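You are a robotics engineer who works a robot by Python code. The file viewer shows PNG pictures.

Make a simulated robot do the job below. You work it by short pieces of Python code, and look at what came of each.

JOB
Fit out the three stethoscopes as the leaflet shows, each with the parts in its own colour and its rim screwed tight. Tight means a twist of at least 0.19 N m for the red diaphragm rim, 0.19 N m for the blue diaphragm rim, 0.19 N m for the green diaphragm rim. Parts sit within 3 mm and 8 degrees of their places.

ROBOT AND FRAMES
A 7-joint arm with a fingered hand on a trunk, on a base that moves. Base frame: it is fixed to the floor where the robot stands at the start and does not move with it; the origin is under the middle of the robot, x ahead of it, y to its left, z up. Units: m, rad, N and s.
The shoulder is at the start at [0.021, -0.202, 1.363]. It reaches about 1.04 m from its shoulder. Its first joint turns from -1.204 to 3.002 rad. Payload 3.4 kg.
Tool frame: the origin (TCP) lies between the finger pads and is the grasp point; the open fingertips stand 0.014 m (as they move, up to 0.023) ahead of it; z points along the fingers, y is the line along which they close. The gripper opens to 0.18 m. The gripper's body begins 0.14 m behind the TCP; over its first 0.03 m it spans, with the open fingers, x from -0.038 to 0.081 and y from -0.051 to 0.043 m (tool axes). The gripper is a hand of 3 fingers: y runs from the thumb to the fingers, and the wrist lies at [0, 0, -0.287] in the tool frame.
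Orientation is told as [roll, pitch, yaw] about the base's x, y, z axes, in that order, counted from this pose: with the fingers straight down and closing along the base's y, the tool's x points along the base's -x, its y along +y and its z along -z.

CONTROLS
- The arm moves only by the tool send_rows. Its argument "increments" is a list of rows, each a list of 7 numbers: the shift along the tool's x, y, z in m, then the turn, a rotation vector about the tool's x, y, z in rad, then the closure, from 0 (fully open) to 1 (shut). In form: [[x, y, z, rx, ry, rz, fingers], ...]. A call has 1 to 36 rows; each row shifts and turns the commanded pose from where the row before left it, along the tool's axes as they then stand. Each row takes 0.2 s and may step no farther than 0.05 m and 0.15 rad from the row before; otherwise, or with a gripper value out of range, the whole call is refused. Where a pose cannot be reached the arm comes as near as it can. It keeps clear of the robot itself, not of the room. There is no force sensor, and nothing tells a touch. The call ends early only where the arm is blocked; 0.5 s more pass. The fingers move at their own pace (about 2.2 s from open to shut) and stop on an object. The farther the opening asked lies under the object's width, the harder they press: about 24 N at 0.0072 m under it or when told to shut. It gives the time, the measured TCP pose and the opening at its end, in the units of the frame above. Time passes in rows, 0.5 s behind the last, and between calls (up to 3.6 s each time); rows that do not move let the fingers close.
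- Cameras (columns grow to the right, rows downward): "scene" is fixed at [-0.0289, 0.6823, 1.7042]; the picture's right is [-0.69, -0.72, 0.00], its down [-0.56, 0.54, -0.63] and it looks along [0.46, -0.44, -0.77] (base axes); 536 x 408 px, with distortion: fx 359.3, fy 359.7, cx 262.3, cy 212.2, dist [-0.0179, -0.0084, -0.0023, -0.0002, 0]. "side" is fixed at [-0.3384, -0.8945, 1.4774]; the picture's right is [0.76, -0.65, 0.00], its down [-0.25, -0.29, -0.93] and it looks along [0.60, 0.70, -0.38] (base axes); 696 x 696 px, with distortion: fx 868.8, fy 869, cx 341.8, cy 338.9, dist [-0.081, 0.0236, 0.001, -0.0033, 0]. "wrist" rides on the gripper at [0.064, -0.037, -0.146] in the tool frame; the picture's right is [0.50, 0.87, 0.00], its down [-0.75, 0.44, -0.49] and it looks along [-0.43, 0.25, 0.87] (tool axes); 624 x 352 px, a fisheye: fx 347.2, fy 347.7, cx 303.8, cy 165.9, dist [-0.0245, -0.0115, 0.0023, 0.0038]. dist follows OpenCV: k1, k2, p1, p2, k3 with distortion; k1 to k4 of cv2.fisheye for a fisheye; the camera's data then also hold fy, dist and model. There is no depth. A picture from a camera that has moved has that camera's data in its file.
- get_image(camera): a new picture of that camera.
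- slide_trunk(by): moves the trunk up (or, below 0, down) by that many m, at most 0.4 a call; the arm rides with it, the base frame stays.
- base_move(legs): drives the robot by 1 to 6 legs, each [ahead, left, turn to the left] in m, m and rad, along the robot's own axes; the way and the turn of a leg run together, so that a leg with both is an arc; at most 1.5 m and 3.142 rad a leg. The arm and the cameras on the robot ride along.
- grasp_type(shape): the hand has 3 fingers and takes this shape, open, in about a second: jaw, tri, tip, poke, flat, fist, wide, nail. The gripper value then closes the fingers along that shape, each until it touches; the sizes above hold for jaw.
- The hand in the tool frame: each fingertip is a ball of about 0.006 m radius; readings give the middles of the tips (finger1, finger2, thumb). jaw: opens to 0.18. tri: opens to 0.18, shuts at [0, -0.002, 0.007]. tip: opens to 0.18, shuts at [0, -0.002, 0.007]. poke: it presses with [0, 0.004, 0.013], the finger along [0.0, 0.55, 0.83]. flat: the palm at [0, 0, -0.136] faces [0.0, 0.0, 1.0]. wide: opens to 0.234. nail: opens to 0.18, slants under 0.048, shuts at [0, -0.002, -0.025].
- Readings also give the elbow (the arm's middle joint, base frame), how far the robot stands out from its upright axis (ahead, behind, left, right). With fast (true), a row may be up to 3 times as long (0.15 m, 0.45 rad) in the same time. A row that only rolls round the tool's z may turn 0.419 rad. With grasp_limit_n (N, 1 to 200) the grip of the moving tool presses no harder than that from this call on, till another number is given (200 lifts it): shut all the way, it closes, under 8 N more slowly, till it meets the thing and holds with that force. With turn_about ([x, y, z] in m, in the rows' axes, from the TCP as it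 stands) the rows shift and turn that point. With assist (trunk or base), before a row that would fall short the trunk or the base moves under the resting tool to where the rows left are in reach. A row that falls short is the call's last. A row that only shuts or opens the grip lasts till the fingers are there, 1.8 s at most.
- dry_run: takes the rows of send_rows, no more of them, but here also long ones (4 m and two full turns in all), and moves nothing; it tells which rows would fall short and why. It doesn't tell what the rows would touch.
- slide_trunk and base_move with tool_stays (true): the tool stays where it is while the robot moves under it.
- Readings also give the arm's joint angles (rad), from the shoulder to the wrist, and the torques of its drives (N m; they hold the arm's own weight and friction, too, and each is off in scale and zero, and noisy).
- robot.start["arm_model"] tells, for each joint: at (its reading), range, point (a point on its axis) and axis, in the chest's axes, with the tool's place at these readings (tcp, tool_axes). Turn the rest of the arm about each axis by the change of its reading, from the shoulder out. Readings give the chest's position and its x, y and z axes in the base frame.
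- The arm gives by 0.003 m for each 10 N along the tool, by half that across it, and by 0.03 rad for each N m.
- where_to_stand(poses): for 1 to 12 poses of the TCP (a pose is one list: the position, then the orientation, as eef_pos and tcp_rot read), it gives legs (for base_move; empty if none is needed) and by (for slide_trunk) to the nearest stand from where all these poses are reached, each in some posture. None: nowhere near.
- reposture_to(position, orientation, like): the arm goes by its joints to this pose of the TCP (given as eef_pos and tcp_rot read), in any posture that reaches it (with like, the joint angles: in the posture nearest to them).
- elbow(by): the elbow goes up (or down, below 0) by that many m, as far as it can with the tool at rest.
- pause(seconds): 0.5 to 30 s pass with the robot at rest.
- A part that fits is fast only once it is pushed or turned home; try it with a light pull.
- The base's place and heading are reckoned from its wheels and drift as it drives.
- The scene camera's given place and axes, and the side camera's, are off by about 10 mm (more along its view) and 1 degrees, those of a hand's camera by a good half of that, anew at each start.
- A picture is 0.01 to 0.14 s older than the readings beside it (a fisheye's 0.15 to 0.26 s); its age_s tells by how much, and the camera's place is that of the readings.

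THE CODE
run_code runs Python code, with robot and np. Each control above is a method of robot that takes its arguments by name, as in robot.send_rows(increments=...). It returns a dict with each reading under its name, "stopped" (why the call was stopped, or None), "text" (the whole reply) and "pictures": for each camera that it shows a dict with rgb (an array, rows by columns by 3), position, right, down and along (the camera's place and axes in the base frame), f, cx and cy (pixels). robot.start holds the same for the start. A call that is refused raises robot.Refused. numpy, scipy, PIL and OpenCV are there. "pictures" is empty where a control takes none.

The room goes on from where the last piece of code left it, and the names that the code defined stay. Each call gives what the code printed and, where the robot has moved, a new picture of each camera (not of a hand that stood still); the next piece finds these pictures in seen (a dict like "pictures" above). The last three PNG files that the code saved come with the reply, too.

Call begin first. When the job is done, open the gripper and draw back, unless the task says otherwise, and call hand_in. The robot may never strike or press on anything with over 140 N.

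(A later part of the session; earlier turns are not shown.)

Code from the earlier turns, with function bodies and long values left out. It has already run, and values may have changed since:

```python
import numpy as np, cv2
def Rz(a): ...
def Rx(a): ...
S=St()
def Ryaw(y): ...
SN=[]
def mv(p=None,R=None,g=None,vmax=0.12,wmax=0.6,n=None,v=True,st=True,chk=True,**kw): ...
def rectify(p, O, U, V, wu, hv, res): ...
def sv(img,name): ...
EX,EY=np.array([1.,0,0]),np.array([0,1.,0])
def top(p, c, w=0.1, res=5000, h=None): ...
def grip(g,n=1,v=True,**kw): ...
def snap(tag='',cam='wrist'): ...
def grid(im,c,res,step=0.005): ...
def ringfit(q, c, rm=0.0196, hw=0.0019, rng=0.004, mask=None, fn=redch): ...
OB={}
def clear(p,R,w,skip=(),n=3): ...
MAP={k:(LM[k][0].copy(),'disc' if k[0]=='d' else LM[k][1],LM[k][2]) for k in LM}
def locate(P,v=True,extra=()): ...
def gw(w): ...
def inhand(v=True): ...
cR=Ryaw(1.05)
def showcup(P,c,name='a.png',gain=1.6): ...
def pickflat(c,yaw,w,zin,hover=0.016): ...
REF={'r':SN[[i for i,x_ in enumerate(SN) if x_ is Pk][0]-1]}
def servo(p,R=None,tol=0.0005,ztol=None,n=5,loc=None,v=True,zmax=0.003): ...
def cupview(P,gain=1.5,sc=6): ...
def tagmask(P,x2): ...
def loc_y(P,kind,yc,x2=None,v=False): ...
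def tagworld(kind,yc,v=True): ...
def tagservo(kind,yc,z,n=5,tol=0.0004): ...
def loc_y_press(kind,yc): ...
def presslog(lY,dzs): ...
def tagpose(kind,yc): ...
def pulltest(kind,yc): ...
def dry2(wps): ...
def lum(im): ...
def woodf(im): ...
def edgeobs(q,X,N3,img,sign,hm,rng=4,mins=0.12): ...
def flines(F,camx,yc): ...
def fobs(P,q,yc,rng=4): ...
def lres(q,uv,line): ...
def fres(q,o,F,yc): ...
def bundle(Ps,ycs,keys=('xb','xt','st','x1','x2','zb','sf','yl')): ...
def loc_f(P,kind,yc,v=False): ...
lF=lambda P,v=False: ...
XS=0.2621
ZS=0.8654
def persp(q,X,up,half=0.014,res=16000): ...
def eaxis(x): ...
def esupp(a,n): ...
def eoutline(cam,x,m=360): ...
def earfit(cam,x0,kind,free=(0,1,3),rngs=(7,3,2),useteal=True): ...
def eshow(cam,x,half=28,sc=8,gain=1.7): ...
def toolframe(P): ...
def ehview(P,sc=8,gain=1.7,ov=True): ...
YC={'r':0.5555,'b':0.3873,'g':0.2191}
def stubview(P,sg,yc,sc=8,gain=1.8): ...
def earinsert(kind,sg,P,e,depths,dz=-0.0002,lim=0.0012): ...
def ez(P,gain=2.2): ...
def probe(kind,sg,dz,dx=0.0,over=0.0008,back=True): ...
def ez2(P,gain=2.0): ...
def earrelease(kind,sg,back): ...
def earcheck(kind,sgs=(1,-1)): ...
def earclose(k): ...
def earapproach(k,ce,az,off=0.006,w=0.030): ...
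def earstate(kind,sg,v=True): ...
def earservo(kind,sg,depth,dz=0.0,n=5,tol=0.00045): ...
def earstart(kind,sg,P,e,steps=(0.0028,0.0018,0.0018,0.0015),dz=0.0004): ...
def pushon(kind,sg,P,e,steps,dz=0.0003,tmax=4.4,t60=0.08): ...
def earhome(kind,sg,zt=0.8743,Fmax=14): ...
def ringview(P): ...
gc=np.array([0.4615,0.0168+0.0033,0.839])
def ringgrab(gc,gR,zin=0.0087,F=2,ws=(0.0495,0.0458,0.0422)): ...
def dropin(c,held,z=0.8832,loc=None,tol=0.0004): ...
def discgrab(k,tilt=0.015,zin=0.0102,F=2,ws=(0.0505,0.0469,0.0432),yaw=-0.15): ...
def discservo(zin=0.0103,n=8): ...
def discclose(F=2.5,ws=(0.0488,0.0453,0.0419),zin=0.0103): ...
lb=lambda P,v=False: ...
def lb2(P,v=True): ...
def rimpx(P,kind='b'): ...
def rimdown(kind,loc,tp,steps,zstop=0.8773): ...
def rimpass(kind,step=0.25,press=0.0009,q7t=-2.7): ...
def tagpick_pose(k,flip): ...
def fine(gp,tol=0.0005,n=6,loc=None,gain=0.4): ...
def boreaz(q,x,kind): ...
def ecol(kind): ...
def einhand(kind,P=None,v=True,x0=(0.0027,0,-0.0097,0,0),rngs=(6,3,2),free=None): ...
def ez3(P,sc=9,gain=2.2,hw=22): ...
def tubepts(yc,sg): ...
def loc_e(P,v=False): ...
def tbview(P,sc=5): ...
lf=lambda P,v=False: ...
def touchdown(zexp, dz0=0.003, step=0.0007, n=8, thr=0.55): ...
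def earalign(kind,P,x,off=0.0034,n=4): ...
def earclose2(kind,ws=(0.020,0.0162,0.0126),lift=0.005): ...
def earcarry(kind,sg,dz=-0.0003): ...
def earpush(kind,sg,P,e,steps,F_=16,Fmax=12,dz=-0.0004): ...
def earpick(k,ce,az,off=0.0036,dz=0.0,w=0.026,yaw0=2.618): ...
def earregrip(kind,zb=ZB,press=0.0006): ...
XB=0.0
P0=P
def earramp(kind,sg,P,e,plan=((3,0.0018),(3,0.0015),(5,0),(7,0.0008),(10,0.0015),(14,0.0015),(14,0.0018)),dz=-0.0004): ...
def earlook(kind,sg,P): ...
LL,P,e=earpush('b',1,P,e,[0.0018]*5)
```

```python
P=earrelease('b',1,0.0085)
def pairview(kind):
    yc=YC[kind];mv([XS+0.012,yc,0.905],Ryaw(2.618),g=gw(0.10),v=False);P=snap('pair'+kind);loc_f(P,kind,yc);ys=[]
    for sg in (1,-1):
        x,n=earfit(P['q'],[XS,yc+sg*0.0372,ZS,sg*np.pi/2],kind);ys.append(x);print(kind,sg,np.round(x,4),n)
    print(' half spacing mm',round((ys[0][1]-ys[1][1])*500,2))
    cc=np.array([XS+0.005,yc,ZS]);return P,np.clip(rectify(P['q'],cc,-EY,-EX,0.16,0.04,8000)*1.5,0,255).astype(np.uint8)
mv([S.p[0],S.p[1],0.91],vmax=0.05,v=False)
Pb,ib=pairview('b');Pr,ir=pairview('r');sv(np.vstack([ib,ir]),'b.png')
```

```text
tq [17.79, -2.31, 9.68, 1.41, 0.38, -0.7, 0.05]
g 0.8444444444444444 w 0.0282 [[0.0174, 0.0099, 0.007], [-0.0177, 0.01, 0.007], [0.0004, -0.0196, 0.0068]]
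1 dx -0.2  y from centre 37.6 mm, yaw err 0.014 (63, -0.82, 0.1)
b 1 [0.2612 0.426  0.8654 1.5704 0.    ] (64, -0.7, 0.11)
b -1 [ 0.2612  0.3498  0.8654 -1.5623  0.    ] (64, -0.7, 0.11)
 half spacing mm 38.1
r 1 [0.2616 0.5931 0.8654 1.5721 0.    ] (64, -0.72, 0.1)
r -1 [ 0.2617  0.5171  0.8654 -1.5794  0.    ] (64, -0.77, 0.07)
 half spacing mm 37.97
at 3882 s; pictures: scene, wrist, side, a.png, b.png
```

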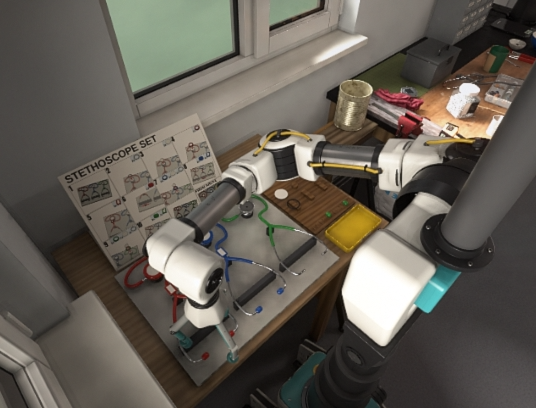

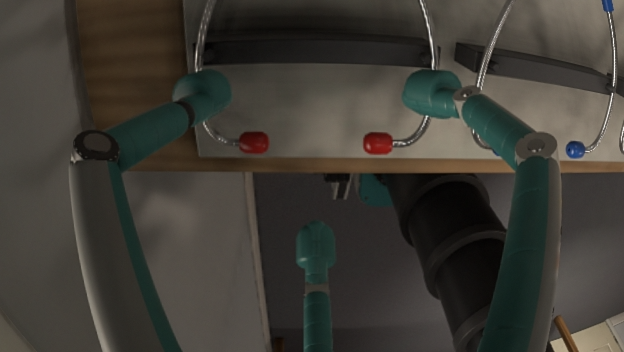

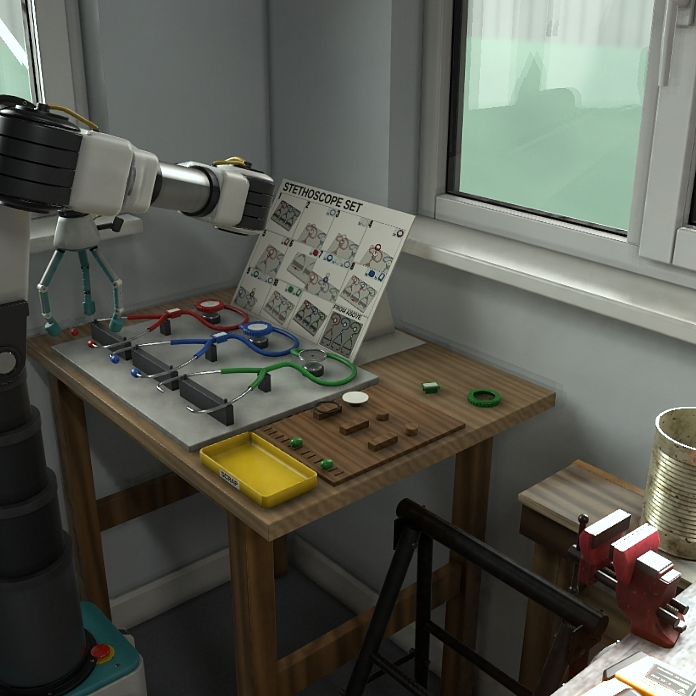

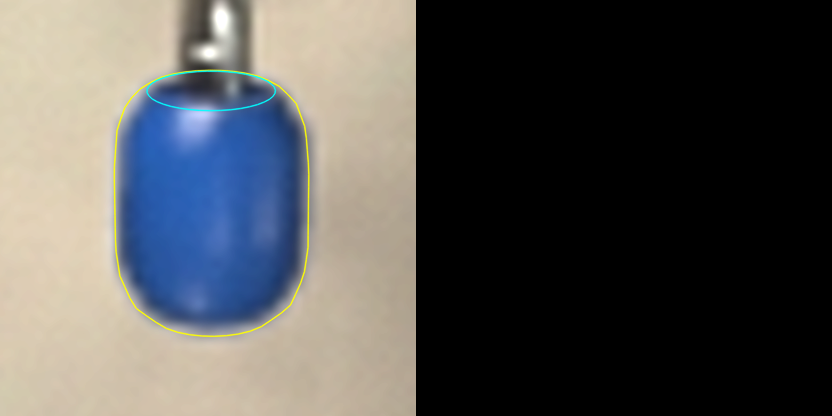

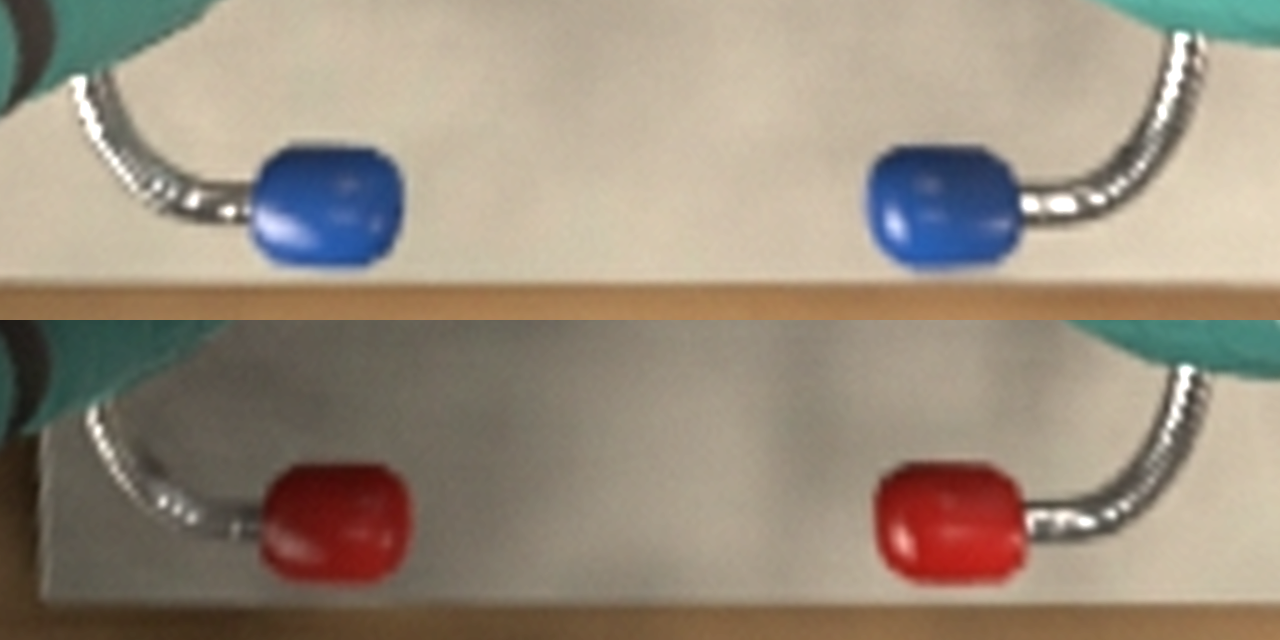

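```python
mv([S.p[0]+0.04,S.p[1],0.925],vmax=0.05,v=False);mv([0.40,0.30,0.925],Ryaw(1.5),g=gw(0.07),v=False);mv([0.4626,0.09,0.90],Ryaw(0.04),v=False)
P=snap();locate(P);cc=np.array([0.475,0.086,0.838]);sv(grid(top(P['q'],cc,0.14,6000)*1.6,cc,6000),'a.png');print(ringfit(P['q'],MAP['k1'][0],rng=0.003),OB['blk1'].min(0),OB['blk1'].max(0))
```

```text
  loc {'d1': 0.1, 'chg': 0.2} d [ 0.3  0.6  0.5  0.3  0.4 -0. ]
(array([0.4631, 0.0861, 0.8383]), 0.01976158789713884, 0.00015238213581857118) [0.4386 0.0748 0.8358] [0.4866 0.0908 0.8358]
at 3901 s; pictures: scene, wrist, side, a.png
```

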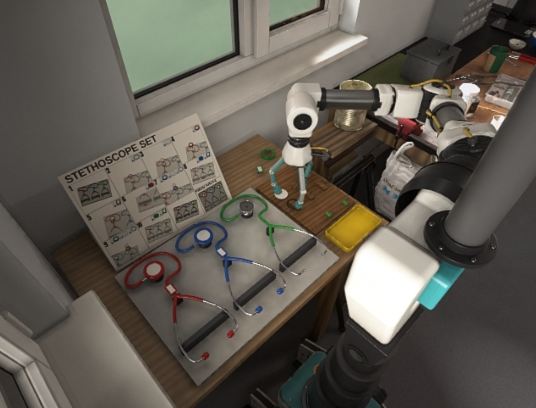

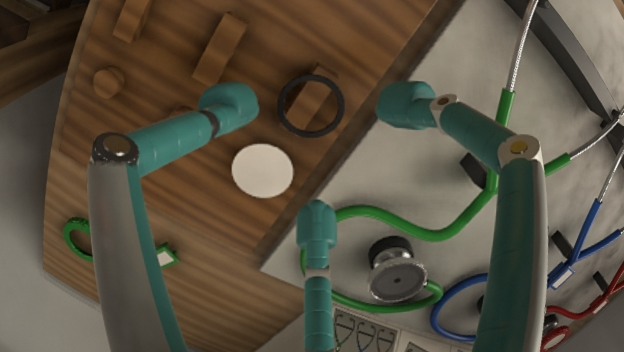

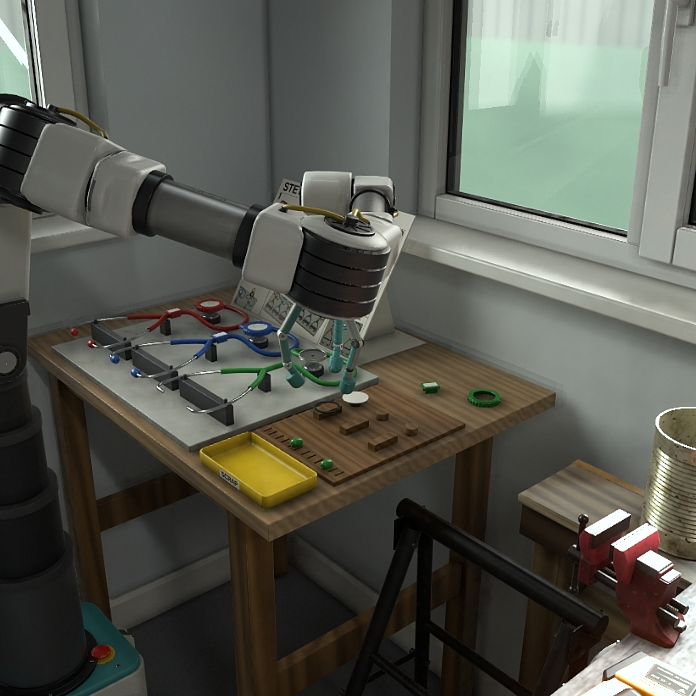

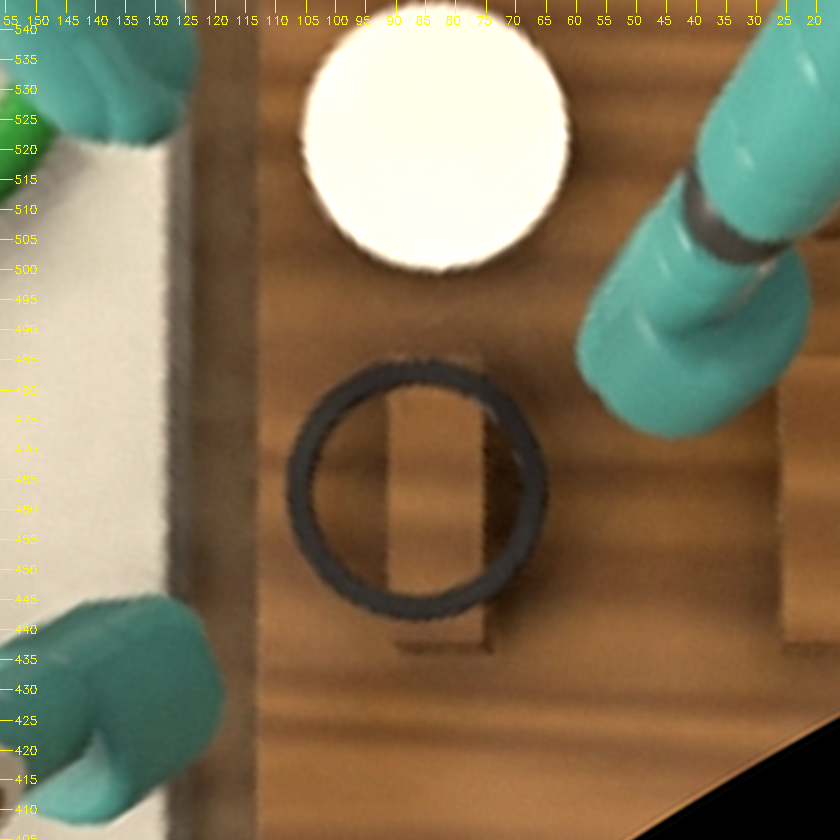

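```python
print(gc, MAP['k1'])
for dx in (0,-0.001,-0.002):
  for yaw in (0.04,0.1):
    g_=np.array([0.4628+dx,0.0863,0.839+0.0087])
    print(dx,yaw,[clear(g_,Rx(-0.03)@Ryaw(yaw),w,skip=('d2','d3','blk2','blk3'),n=3) for w in (0.053,0.049,0.0422)])
```

```text
[0.4615 0.0201 0.839 ] (array([0.4626, 0.0857, 0.8383]), 'ring', 0.0195)
0 0.04 ['d1 1.7 k1 4.5 blk1 6.1', 'd1 2.2 k1 2.6 blk1 4.7', 'k1 -0.5 blk1 2.8 d1 3.3']
0 0.1 ['d1 4.0 k1 4.4 blk1 5.1', 'k1 2.5 blk1 3.6 d1 4.3', 'k1 -0.5 blk1 1.8 d1 5.2']
-0.001 0.04 ['d1 2.4 k1 4.4 blk1 6.5', 'k1 2.5 d1 3.0 blk1 5.0', 'k1 -0.7 blk1 3.0 d1 4.2']
-0.001 0.1 ['k1 4.3 d1 4.7 blk1 5.6', 'k1 2.5 blk1 4.0 d1 5.1', 'k1 -0.6 blk1 1.9 d1 6.0']
-0.002 0.04 ['d1 3.2 k1 3.7 blk1 7.0', 'k1 1.8 d1 3.8 blk1 5.4', 'k1 -1.4 blk1 3.2 d1 5.0']
-0.002 0.1 ['k1 3.8 d1 5.4 blk1 6.2', 'k1 1.9 blk1 4.5 d1 5.9', 'k1 -1.3 blk1 2.1 d1 6.9']
at 3901 s; pictures: none, as the robot has not moved
```

```python
gc=np.array([0.4620,0.0863,0.839])
P=pickflat(gc,0.07,0.054,0.0090)
gR=Rx(-0.03)@Ryaw(0.07);mv(None,gR,n=4,v=False)
P=servo(gc+[0,0,0.0087],gR,tol=0.0007,ztol=0.00035,n=5,zmax=0.002)
P,x=inhand();sv(ringview(P),'a.png')
```

```text
s2 t 3904.3 pos [0.4618 0.0866 0.914 ] rpy [0.004 0.003 0.073] err mm [-0.2  0.3 -4. ] rot [0.004 0.003 0.003] w 0.0694 q [ 1.1   1.05 -1.19  1.91 -1.81  1.61  2.32]
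  servo err mm [-1.99 -0.05  4.15] mrad [-3.9 -2.9 -1.4]
  servo err mm [-0.51  0.48  0.04] mrad [-3.8 -3.5 -1.3]
  servo err mm [-0.34  1.02 -0.44] mrad [-4.1 -4.  -1. ]
  servo err mm [-0.43 -0.4   0.19] mrad [-4.1 -3.3 -1.2]
  loc {'d1': 0.1, 'chg': 0.2} d [-1.4 -0.  -0.2  0.4  0.1  0.1]
  servo err mm [ 0.11 -0.89 -0.04] mrad [-5.3 -0.4 -1.5]
  servo err mm [0.29 0.23 0.4 ] mrad [-6.4 -1.3 -0.9]
  servo err mm [-0.4  -0.1   0.26] mrad [-4.8 -2.2 -0.5]
ring in hand mm [-0.7  0.4  8.5] tilt [-0.012 -0.034] -1.96 w 0.0527
at 3934 s; pictures: scene, wrist, side, a.png
```

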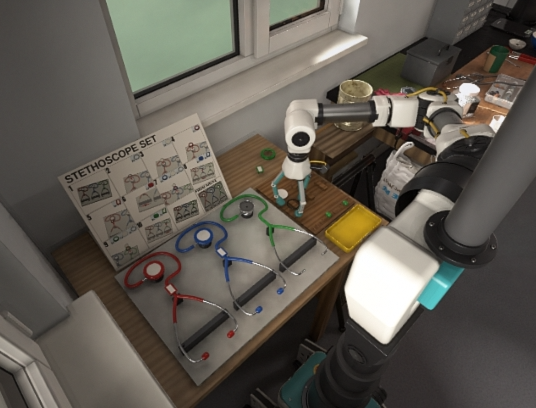

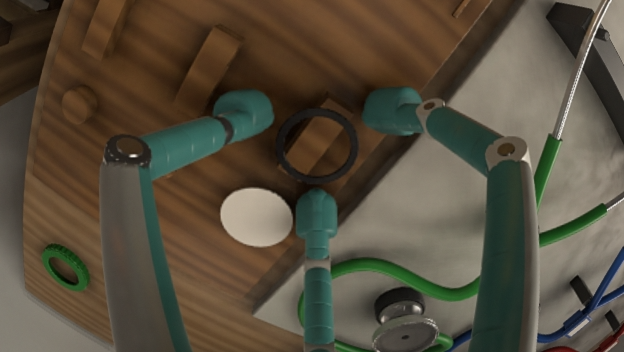

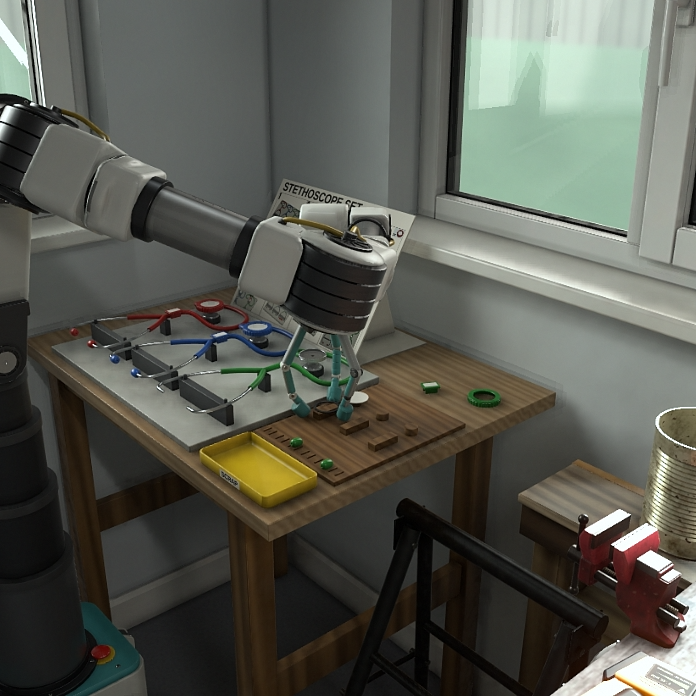

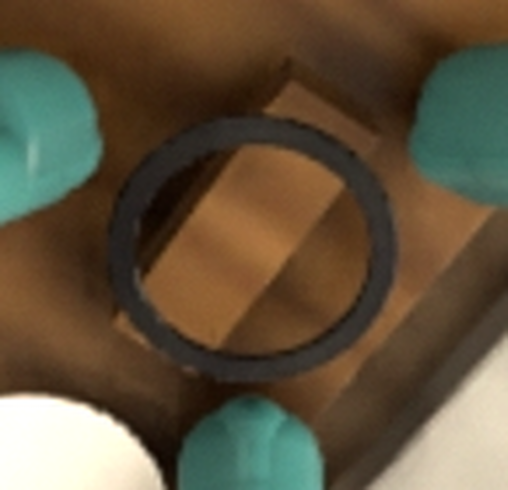

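```python
keepk=MAP['k1']
LL,ok=ringgrab(gc,gR,zin=0.0087,F=2);print(ok)
if ok: MAP.pop('k1');OB.pop('k1')
sv(np.vstack([np.hstack([ringview(p_) for p_ in (LL+[LL[-1]]*6)[i:i+3]]) for i in (0,3)]),'a.png')
```

```text
servo err mm [-0.39 -0.09  0.25] mrad [-4.8 -2.2 -0.5]
ring in hand mm [-0.8  0.5  8.7] tilt [-0.009 -0.061] -1.87 w 0.048
ring in hand mm [-0.8  0.1  8.7] tilt [ 0.009 -0.073] -1.98 w 0.0445
ring in hand mm [-0.   0.2  7. ] tilt [-0.009 -0.035] -2.04 w 0.0434
ring in hand mm [-0.2  0.3  7.3] tilt [-0.033 -0.025] -2.06 w 0.0434
ring in hand mm [-0.2  0.2  7.1] tilt [-0.031 -0.019] -1.98 w 0.0434
[28.  27.5 28. ]
ring in hand mm [-0.2  0.3  7.3] tilt [-0.031 -0.028] -2.04 w 0.0434
[28.  27.5 28. ]
True
at 3957 s; pictures: scene, wrist, side, a.png
```

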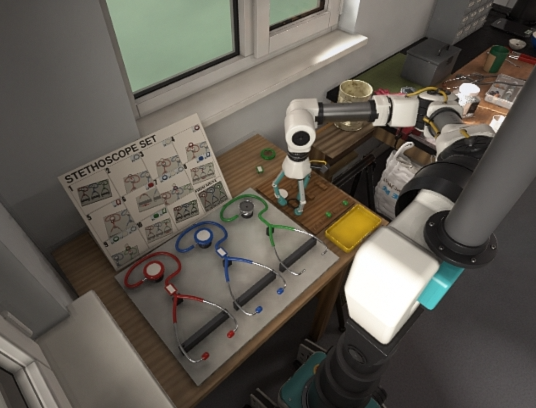

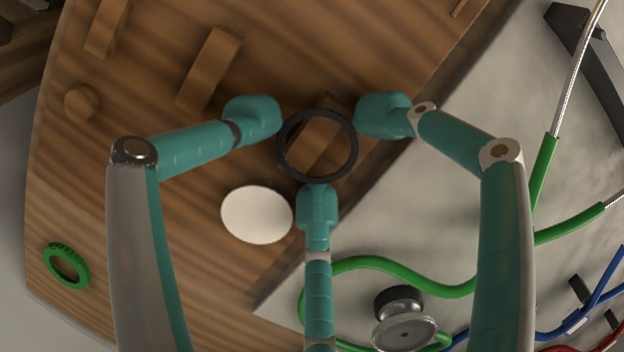

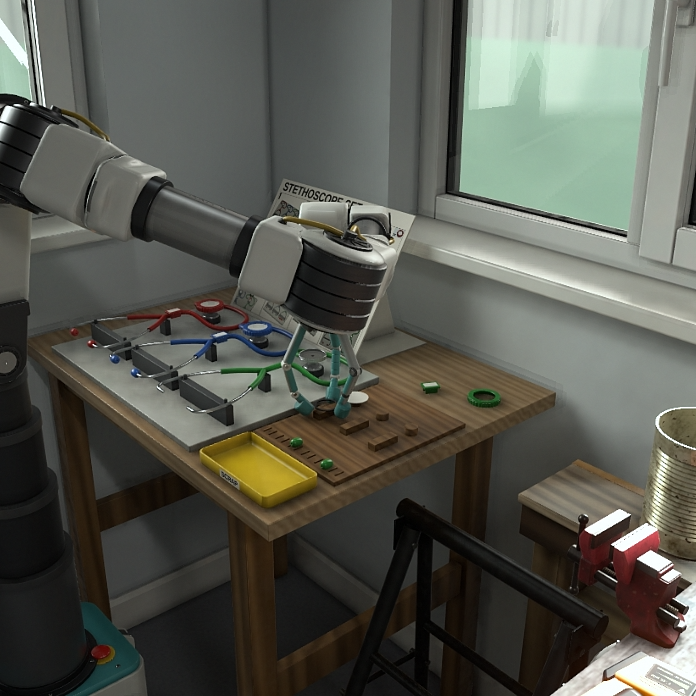

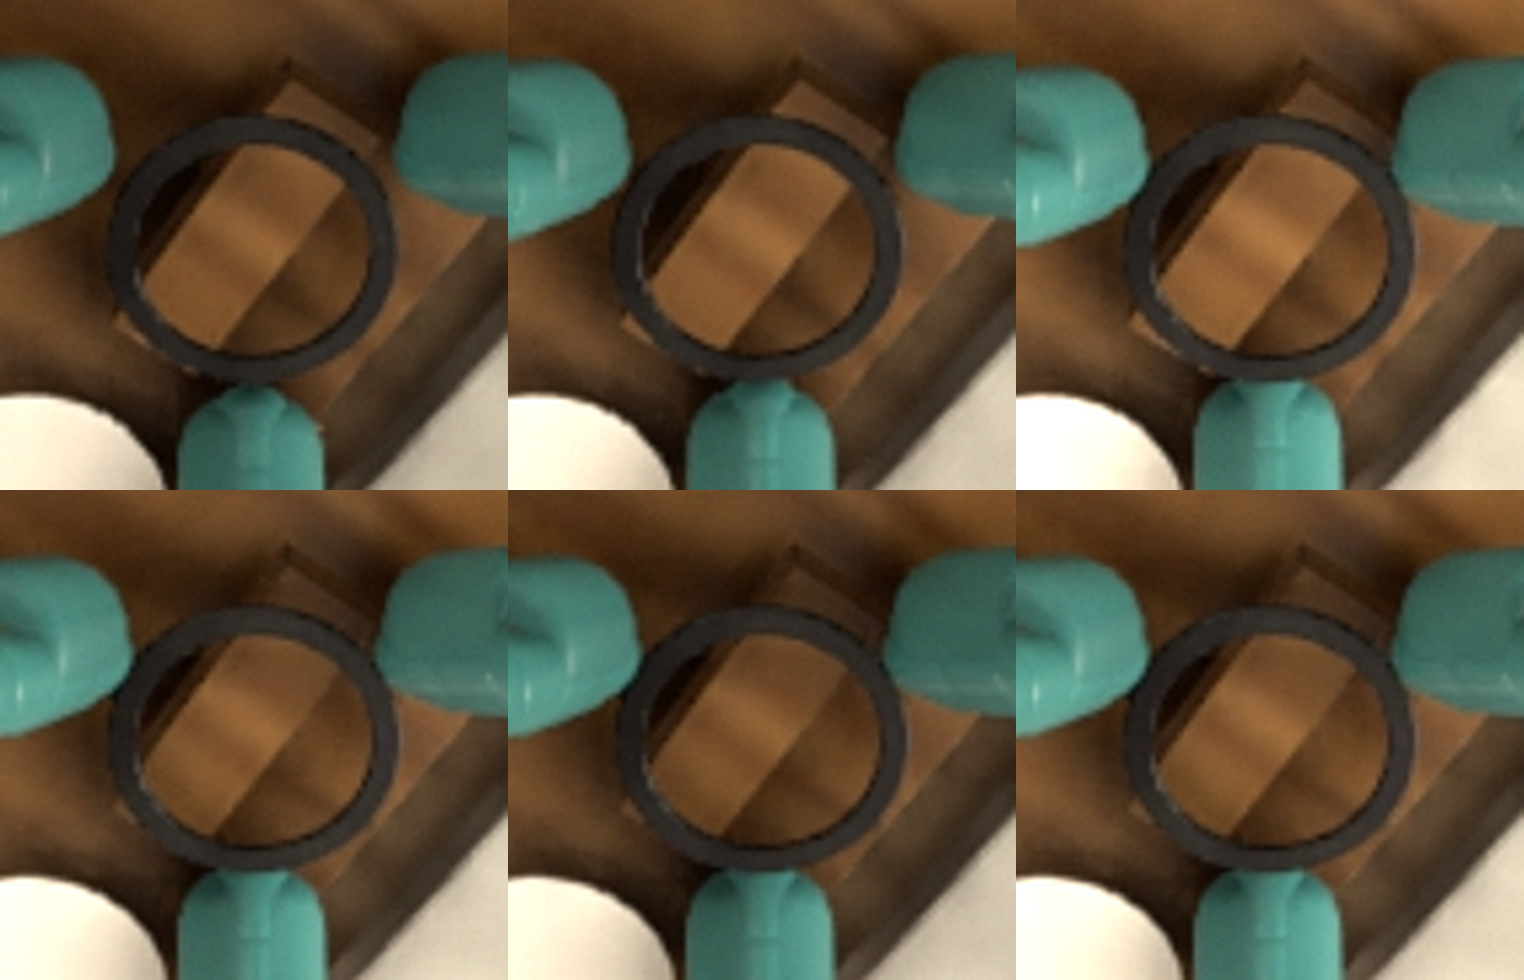

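```python
mv(S.p+[0,0,0.008],vmax=0.015,v=False);P,x=inhand();assert abs(x[2]-0.0073)<0.0015 and np.abs(x[3:]).max()<0.1
mv([S.p[0],S.p[1],0.908],vmax=0.04,v=False);P,x=inhand();held=np.r_[x[:2],0]
CHG=MAP['chg'][0].copy()
mv([CHG[0]-0.001,CHG[1],0.908],cR,vmax=0.05,wmax=0.4,v=False);P1,x1=inhand()
mv([CHG[0]-0.001,CHG[1],0.896],vmax=0.03,v=False);P=snap();print(locate(P)[0])
sv(np.hstack([ringview(p_) for p_ in (LL[-1],P1,P)]),'a.png')
```

```text
ring in hand mm [0.1 0.1 6.3] tilt [-0.039  0.018] -2.0 w 0.0434
ring in hand mm [0.1 0.2 6.2] tilt [0.002 0.008] -1.83 w 0.0434
ring in hand mm [ 0.5 -0.7  4.9] tilt [ 0.023 -0.015] -1.95 w 0.0434
  loc {'chg': 0.1} d [-0.7  0.2 -0.1  0.5  0.2  0. ]
[0.5397 0.2183 0.8931]
at 3979 s; pictures: scene, wrist, side, a.png
```

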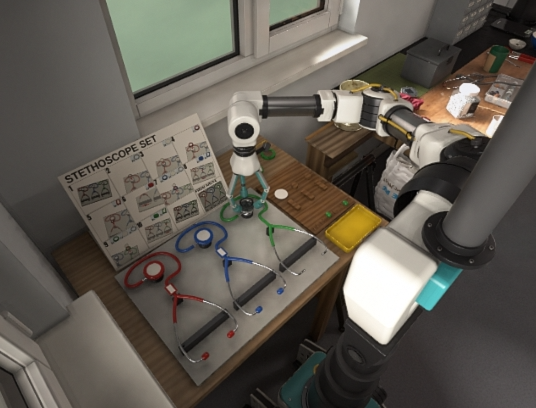

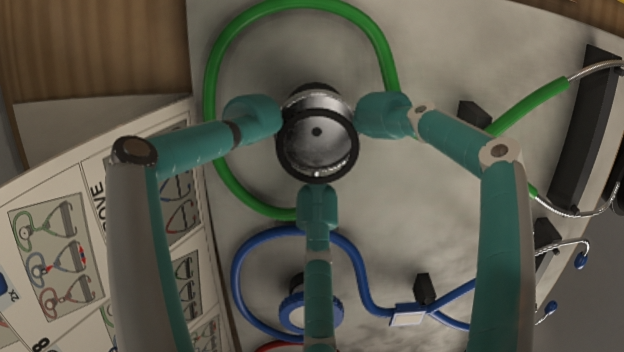

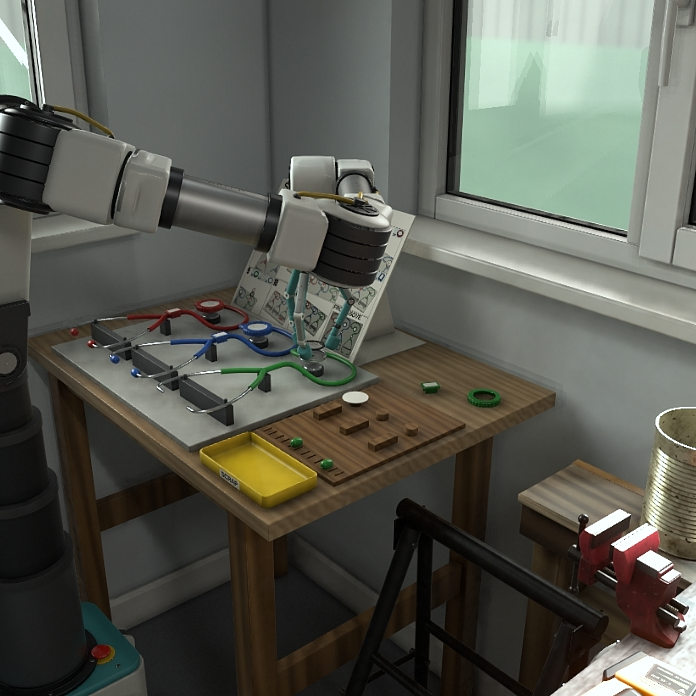

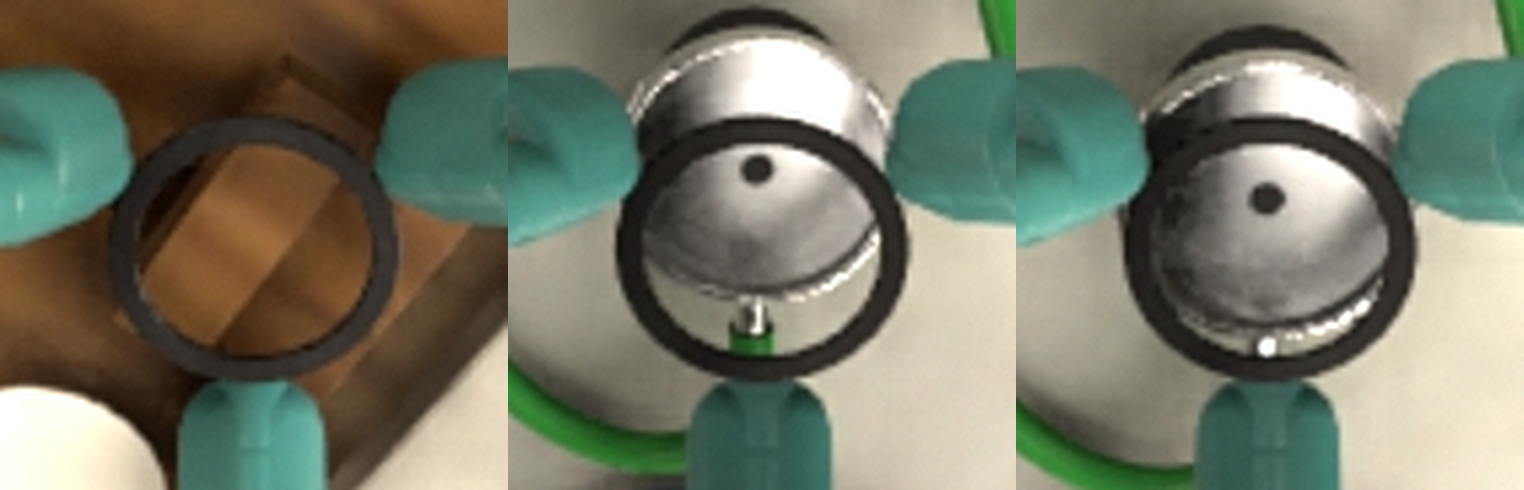

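```python
P,e=dropin(CHG,[-0.0001,0.0002,0],z=0.8832);showcup(P,CHG)
```

```text
servo err mm [-0.21 -1.77  0.45] mrad [-0.9 -2.7 -7.1]
  servo err mm [0.4  0.31 0.18] mrad [-1.3 -3.3 -7.1]
  servo err mm [-0.11  0.72 -0.57] mrad [-0.2 -3.9 -6. ]
  servo err mm [-0.41 -0.48 -0.18] mrad [ 0.7 -2.9 -6.1]
  servo err mm [0.11 0.26 1.66] mrad [-0.8 -3.3 -6.2]
  servo err mm [0.09 0.46 0.09] mrad [-1.5 -3.8 -5.5]
  servo err mm [ 0.23 -1.3   0.6 ] mrad [-1.8 -3.8 -6.5]
  servo err mm [ 0.28  0.68 -0.49] mrad [-1.9 -1.6 -6.1]
  servo err mm [-0.77  0.11 -0.02] mrad [-1.2 -3.2 -6.1]
  servo err mm [-0.27 -0.43 -0.45] mrad [-1.4 -1.8 -7.7]
  servo err mm [ 0.08  0.64 -0.52] mrad [-1.5 -2.  -6.7]
  servo err mm [ 0.49  0.35 -0.54] mrad [-1.7 -2.3 -6.6]
[ 0.4872  0.3493 -0.5438] [21.69, 1.52, 10.13, 2.31, 0.62, 0.1, 0.02] 0.042
at 4021 s; pictures: scene, wrist, side, a.png
```

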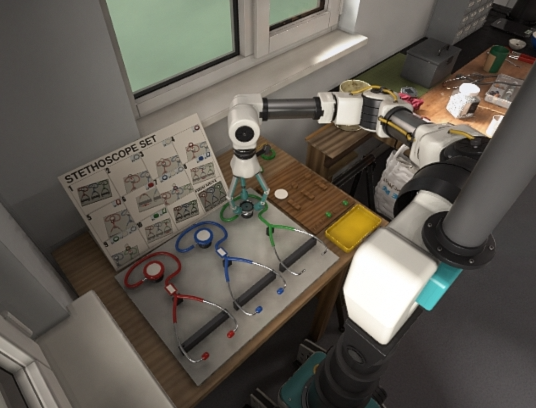

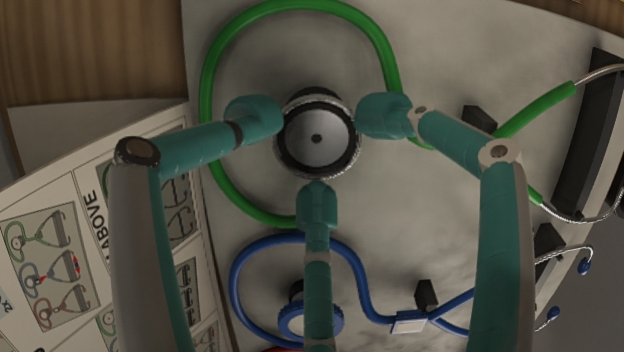

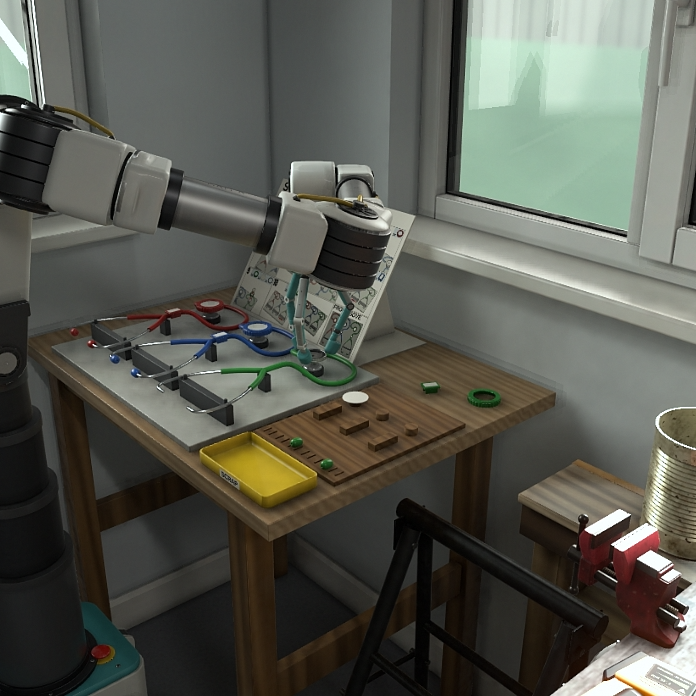

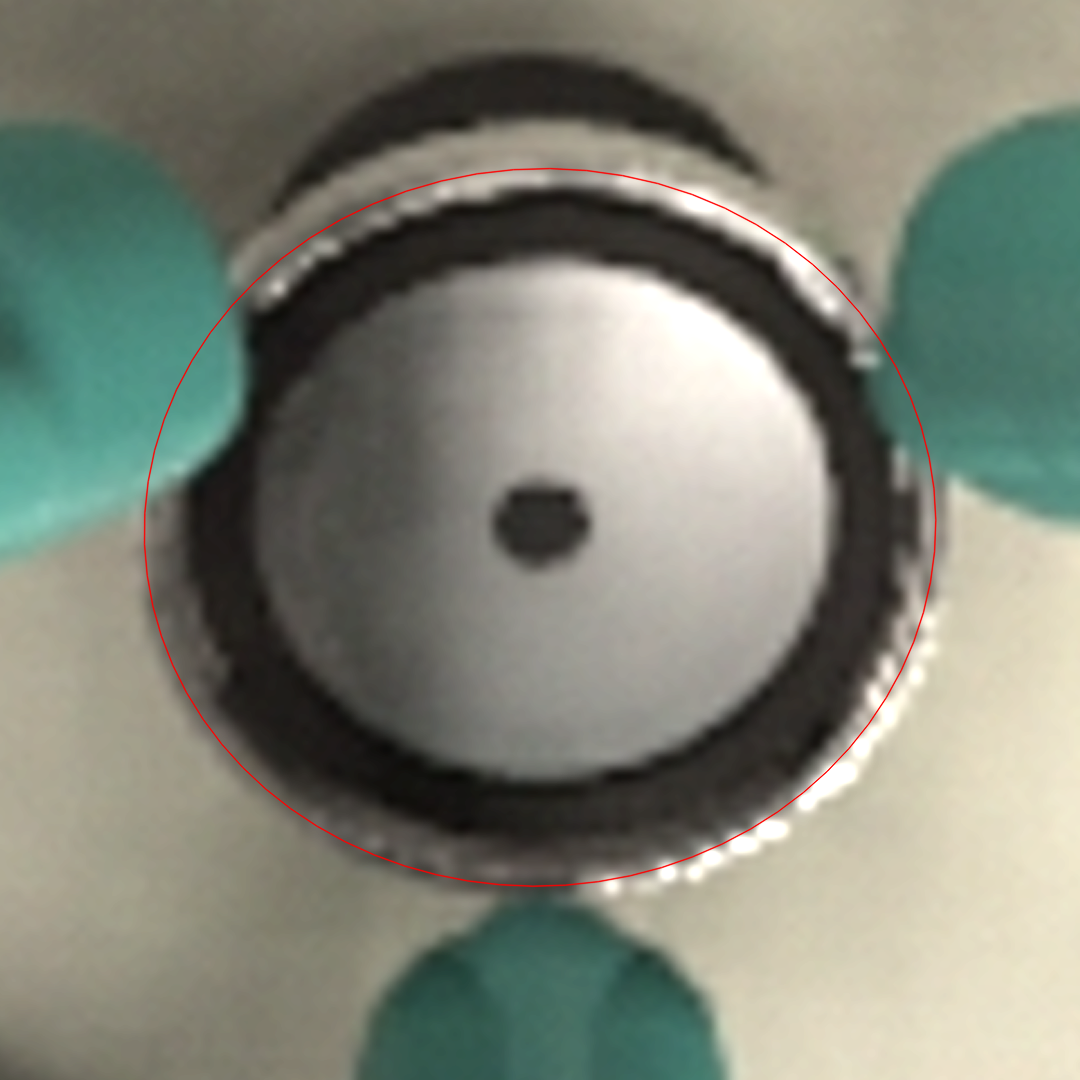

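```python
grip(gw(0.056),2);P=snap();print(locate(P)[0]);REF['g']=P
print([ (i,round(inh,1)) for i,inh in enumerate([p_['rgb'][183:187,314:320].mean() for p_ in SN[-15:]])])
sv(np.hstack([cupview(REF['b'],1.7,7),cupview(P,1.5,7)]),'a.png')
sv(np.hstack([cupview(p_,1.5,2) for p_ in SN[-13:-5]]),'b.png')
```

```text
g 0.6888888888888889 w 0.0547 [[0.0295, 0.0172, 0.0074], [-0.0296, 0.0173, 0.0065], [-0.0008, -0.0336, 0.0078]]
  loc {'chg': 0.1} d [-0.9  0.6  0.4  0.6  0.4 -0.3]
[0.5394 0.2184 0.8837]
[(0, 37.7), (1, 42.2), (2, 38.8), (3, 40.3), (4, 39.9), (5, 37.1), (6, 26.8), (7, 32.1), (8, 43.6), (9, 46.8), (10, 45.8), (11, 45.0), (12, 48.8), (13, 49.4), (14, 102.1)]
at 4023 s; pictures: scene, wrist, side, a.png, b.png
```

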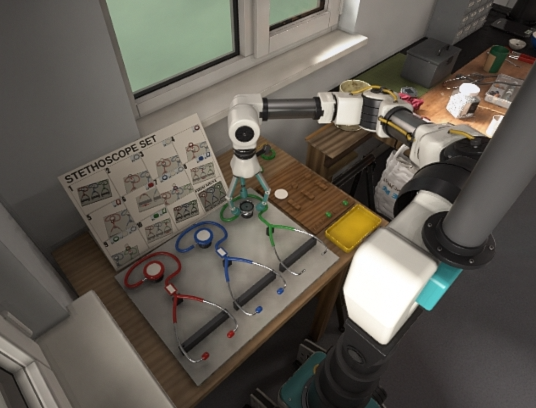

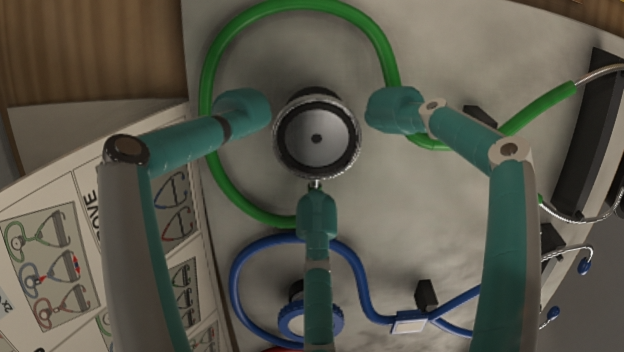

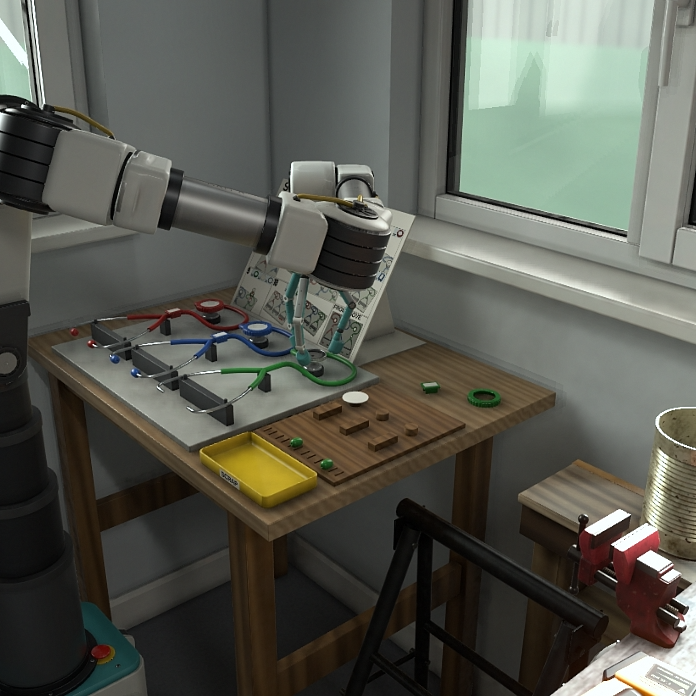

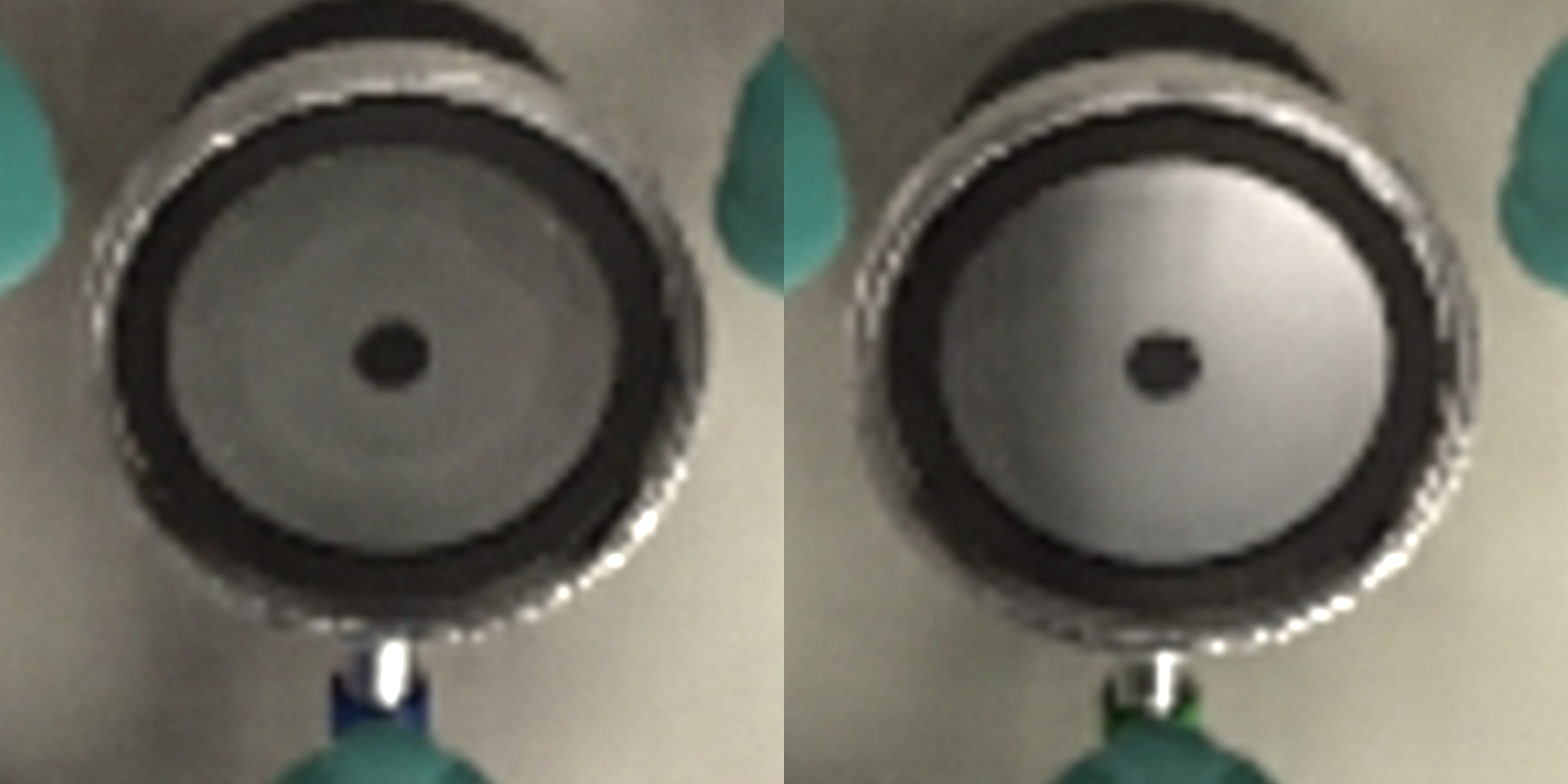

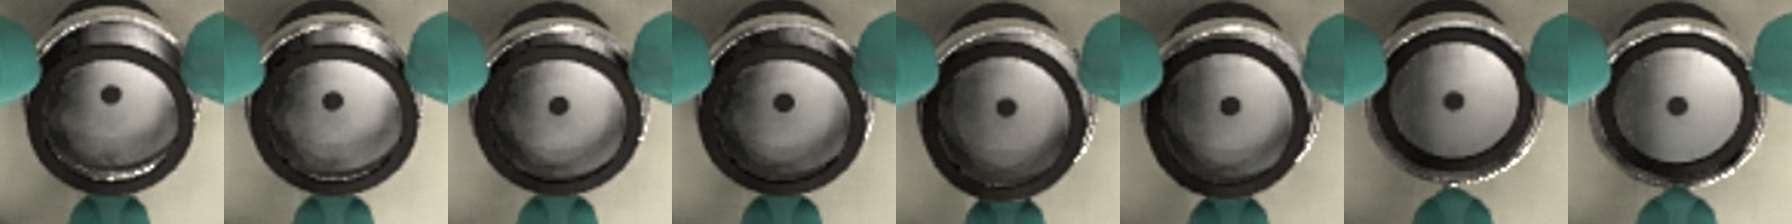

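```python
mv([S.p[0],S.p[1],0.915],vmax=0.05,v=False)
dc=MAP['d1'][0].copy();gp=dc+[0,0,0.0102];gR=Rz(-0.15)@Rx(-0.015)@Ryaw(0);print(clear(gp,gR,0.055,n=4))
mv(gp+[0,0,0.06],gR,v=False);grip(gw(0.055),2,v=False);mv(gp+[0,0,0.021],vmax=0.05,v=False)
servo(gp+[0,0,0.016],gR,tol=0.0008,ztol=0.001,n=3);mv(S.p-[0,0,0.0155],vmax=0.015,v=False)
P,x=discservo(0.0098);locate(P);print(P['tcp'][0]);sv(ringview(P),'a.png')
```

```text
d1 5.5 d2 5.7 blk1 8.2 gray 14.7
  servo err mm [-2.68 -0.51 -0.22] mrad [-2.3  2.8 -5.6]
  servo err mm [-0.52  0.59 -0.25] mrad [-2.9  1.4 -6.5]
disc in hand mm [-0.4  1.  12.6] tilt [-0.015  0.004] 120 w 0.0551
disc in hand mm [0.  0.3 9.1] tilt [-0.011  0.001] 120 w 0.0551
disc in hand mm [-0.1  0.2 10.4] tilt [-0.013 -0.003] 120 w 0.0551
disc in hand mm [ 0.1 -0.4 10.1] tilt [-0.016 -0.008] 120 w 0.0551
disc in hand mm [-0.1  0.7  9.7] tilt [-0.013 -0.005] 120 w 0.0551
disc in hand mm [-0.  -0.5  9.3] tilt [-0.014 -0.002] 120 w 0.0551
disc in hand mm [ 0.5 -0.3 10.4] tilt [-0.013 -0.003] 120 w 0.0551
disc in hand mm [0.1 0.3 9.7] tilt [-0.01  -0.001] 120 w 0.0551
  loc {'d1': 0.1, 'tg': 0.1} d [-1.1  0.7 -1.6  0.   0.4  1.8]
[0.5222 0.0833 0.8477]
at 4068 s; pictures: scene, wrist, side, a.png
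```

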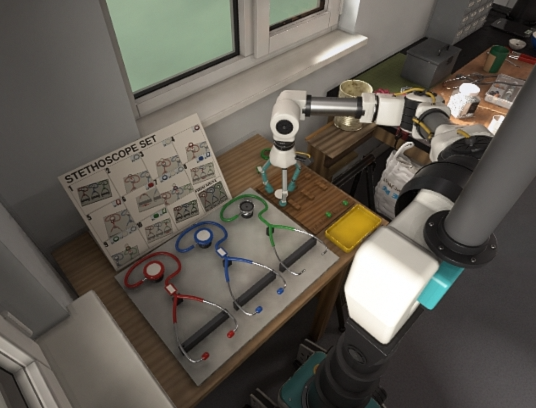

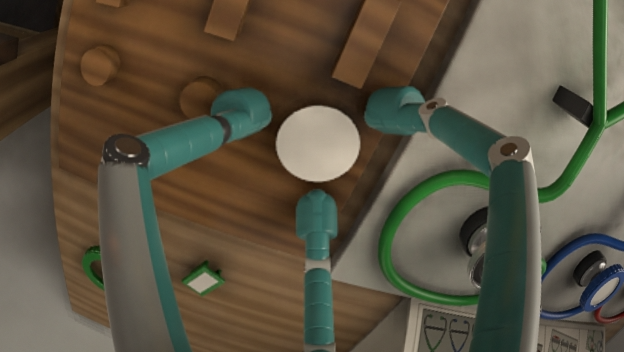

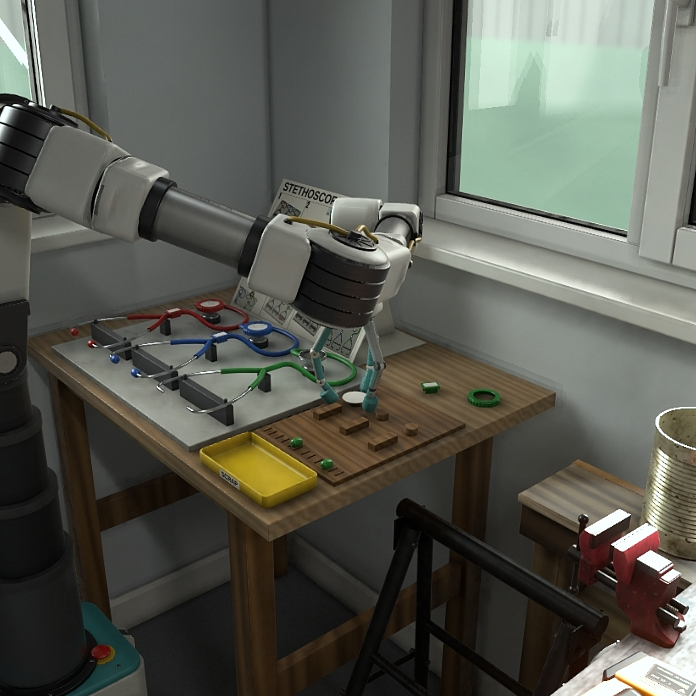

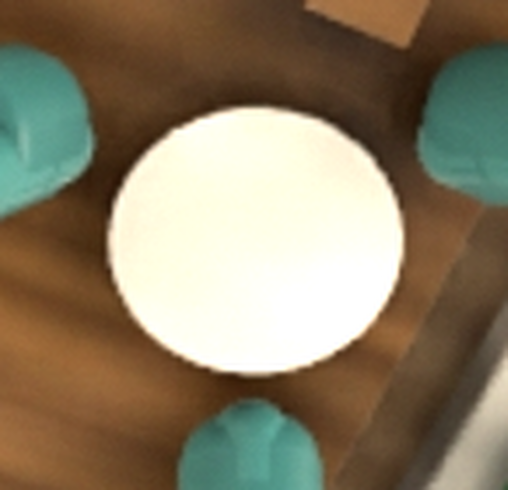

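```python
LL,ok=discclose(F=2.5,zin=0.0101);print(ok)
sv(np.vstack([np.hstack([ringview(p_) for p_ in (LL+[LL[-1]]*6)[i:i+3]]) for i in (0,3)]),'a.png')
```

```text
disc in hand mm [0.  0.3 9.8] tilt [-0.013 -0.004] 120 w 0.0466
disc in hand mm [0.  0.3 9.9] tilt [-0.013 -0.004] 118 w 0.0437
disc in hand mm [-0.2  0.3  9.9] tilt [-0.015 -0.001] 109 w 0.0401
disc in hand mm [-0.1  0.3 10. ] tilt [-0.013 -0.003] 110 w 0.0401
disc in hand mm [-0.1  0.3 10. ] tilt [-0.013 -0.003] 109 w 0.0401
[27.9 27.  26.4]
True
at 4088 s; pictures: scene, wrist, side, a.png
```

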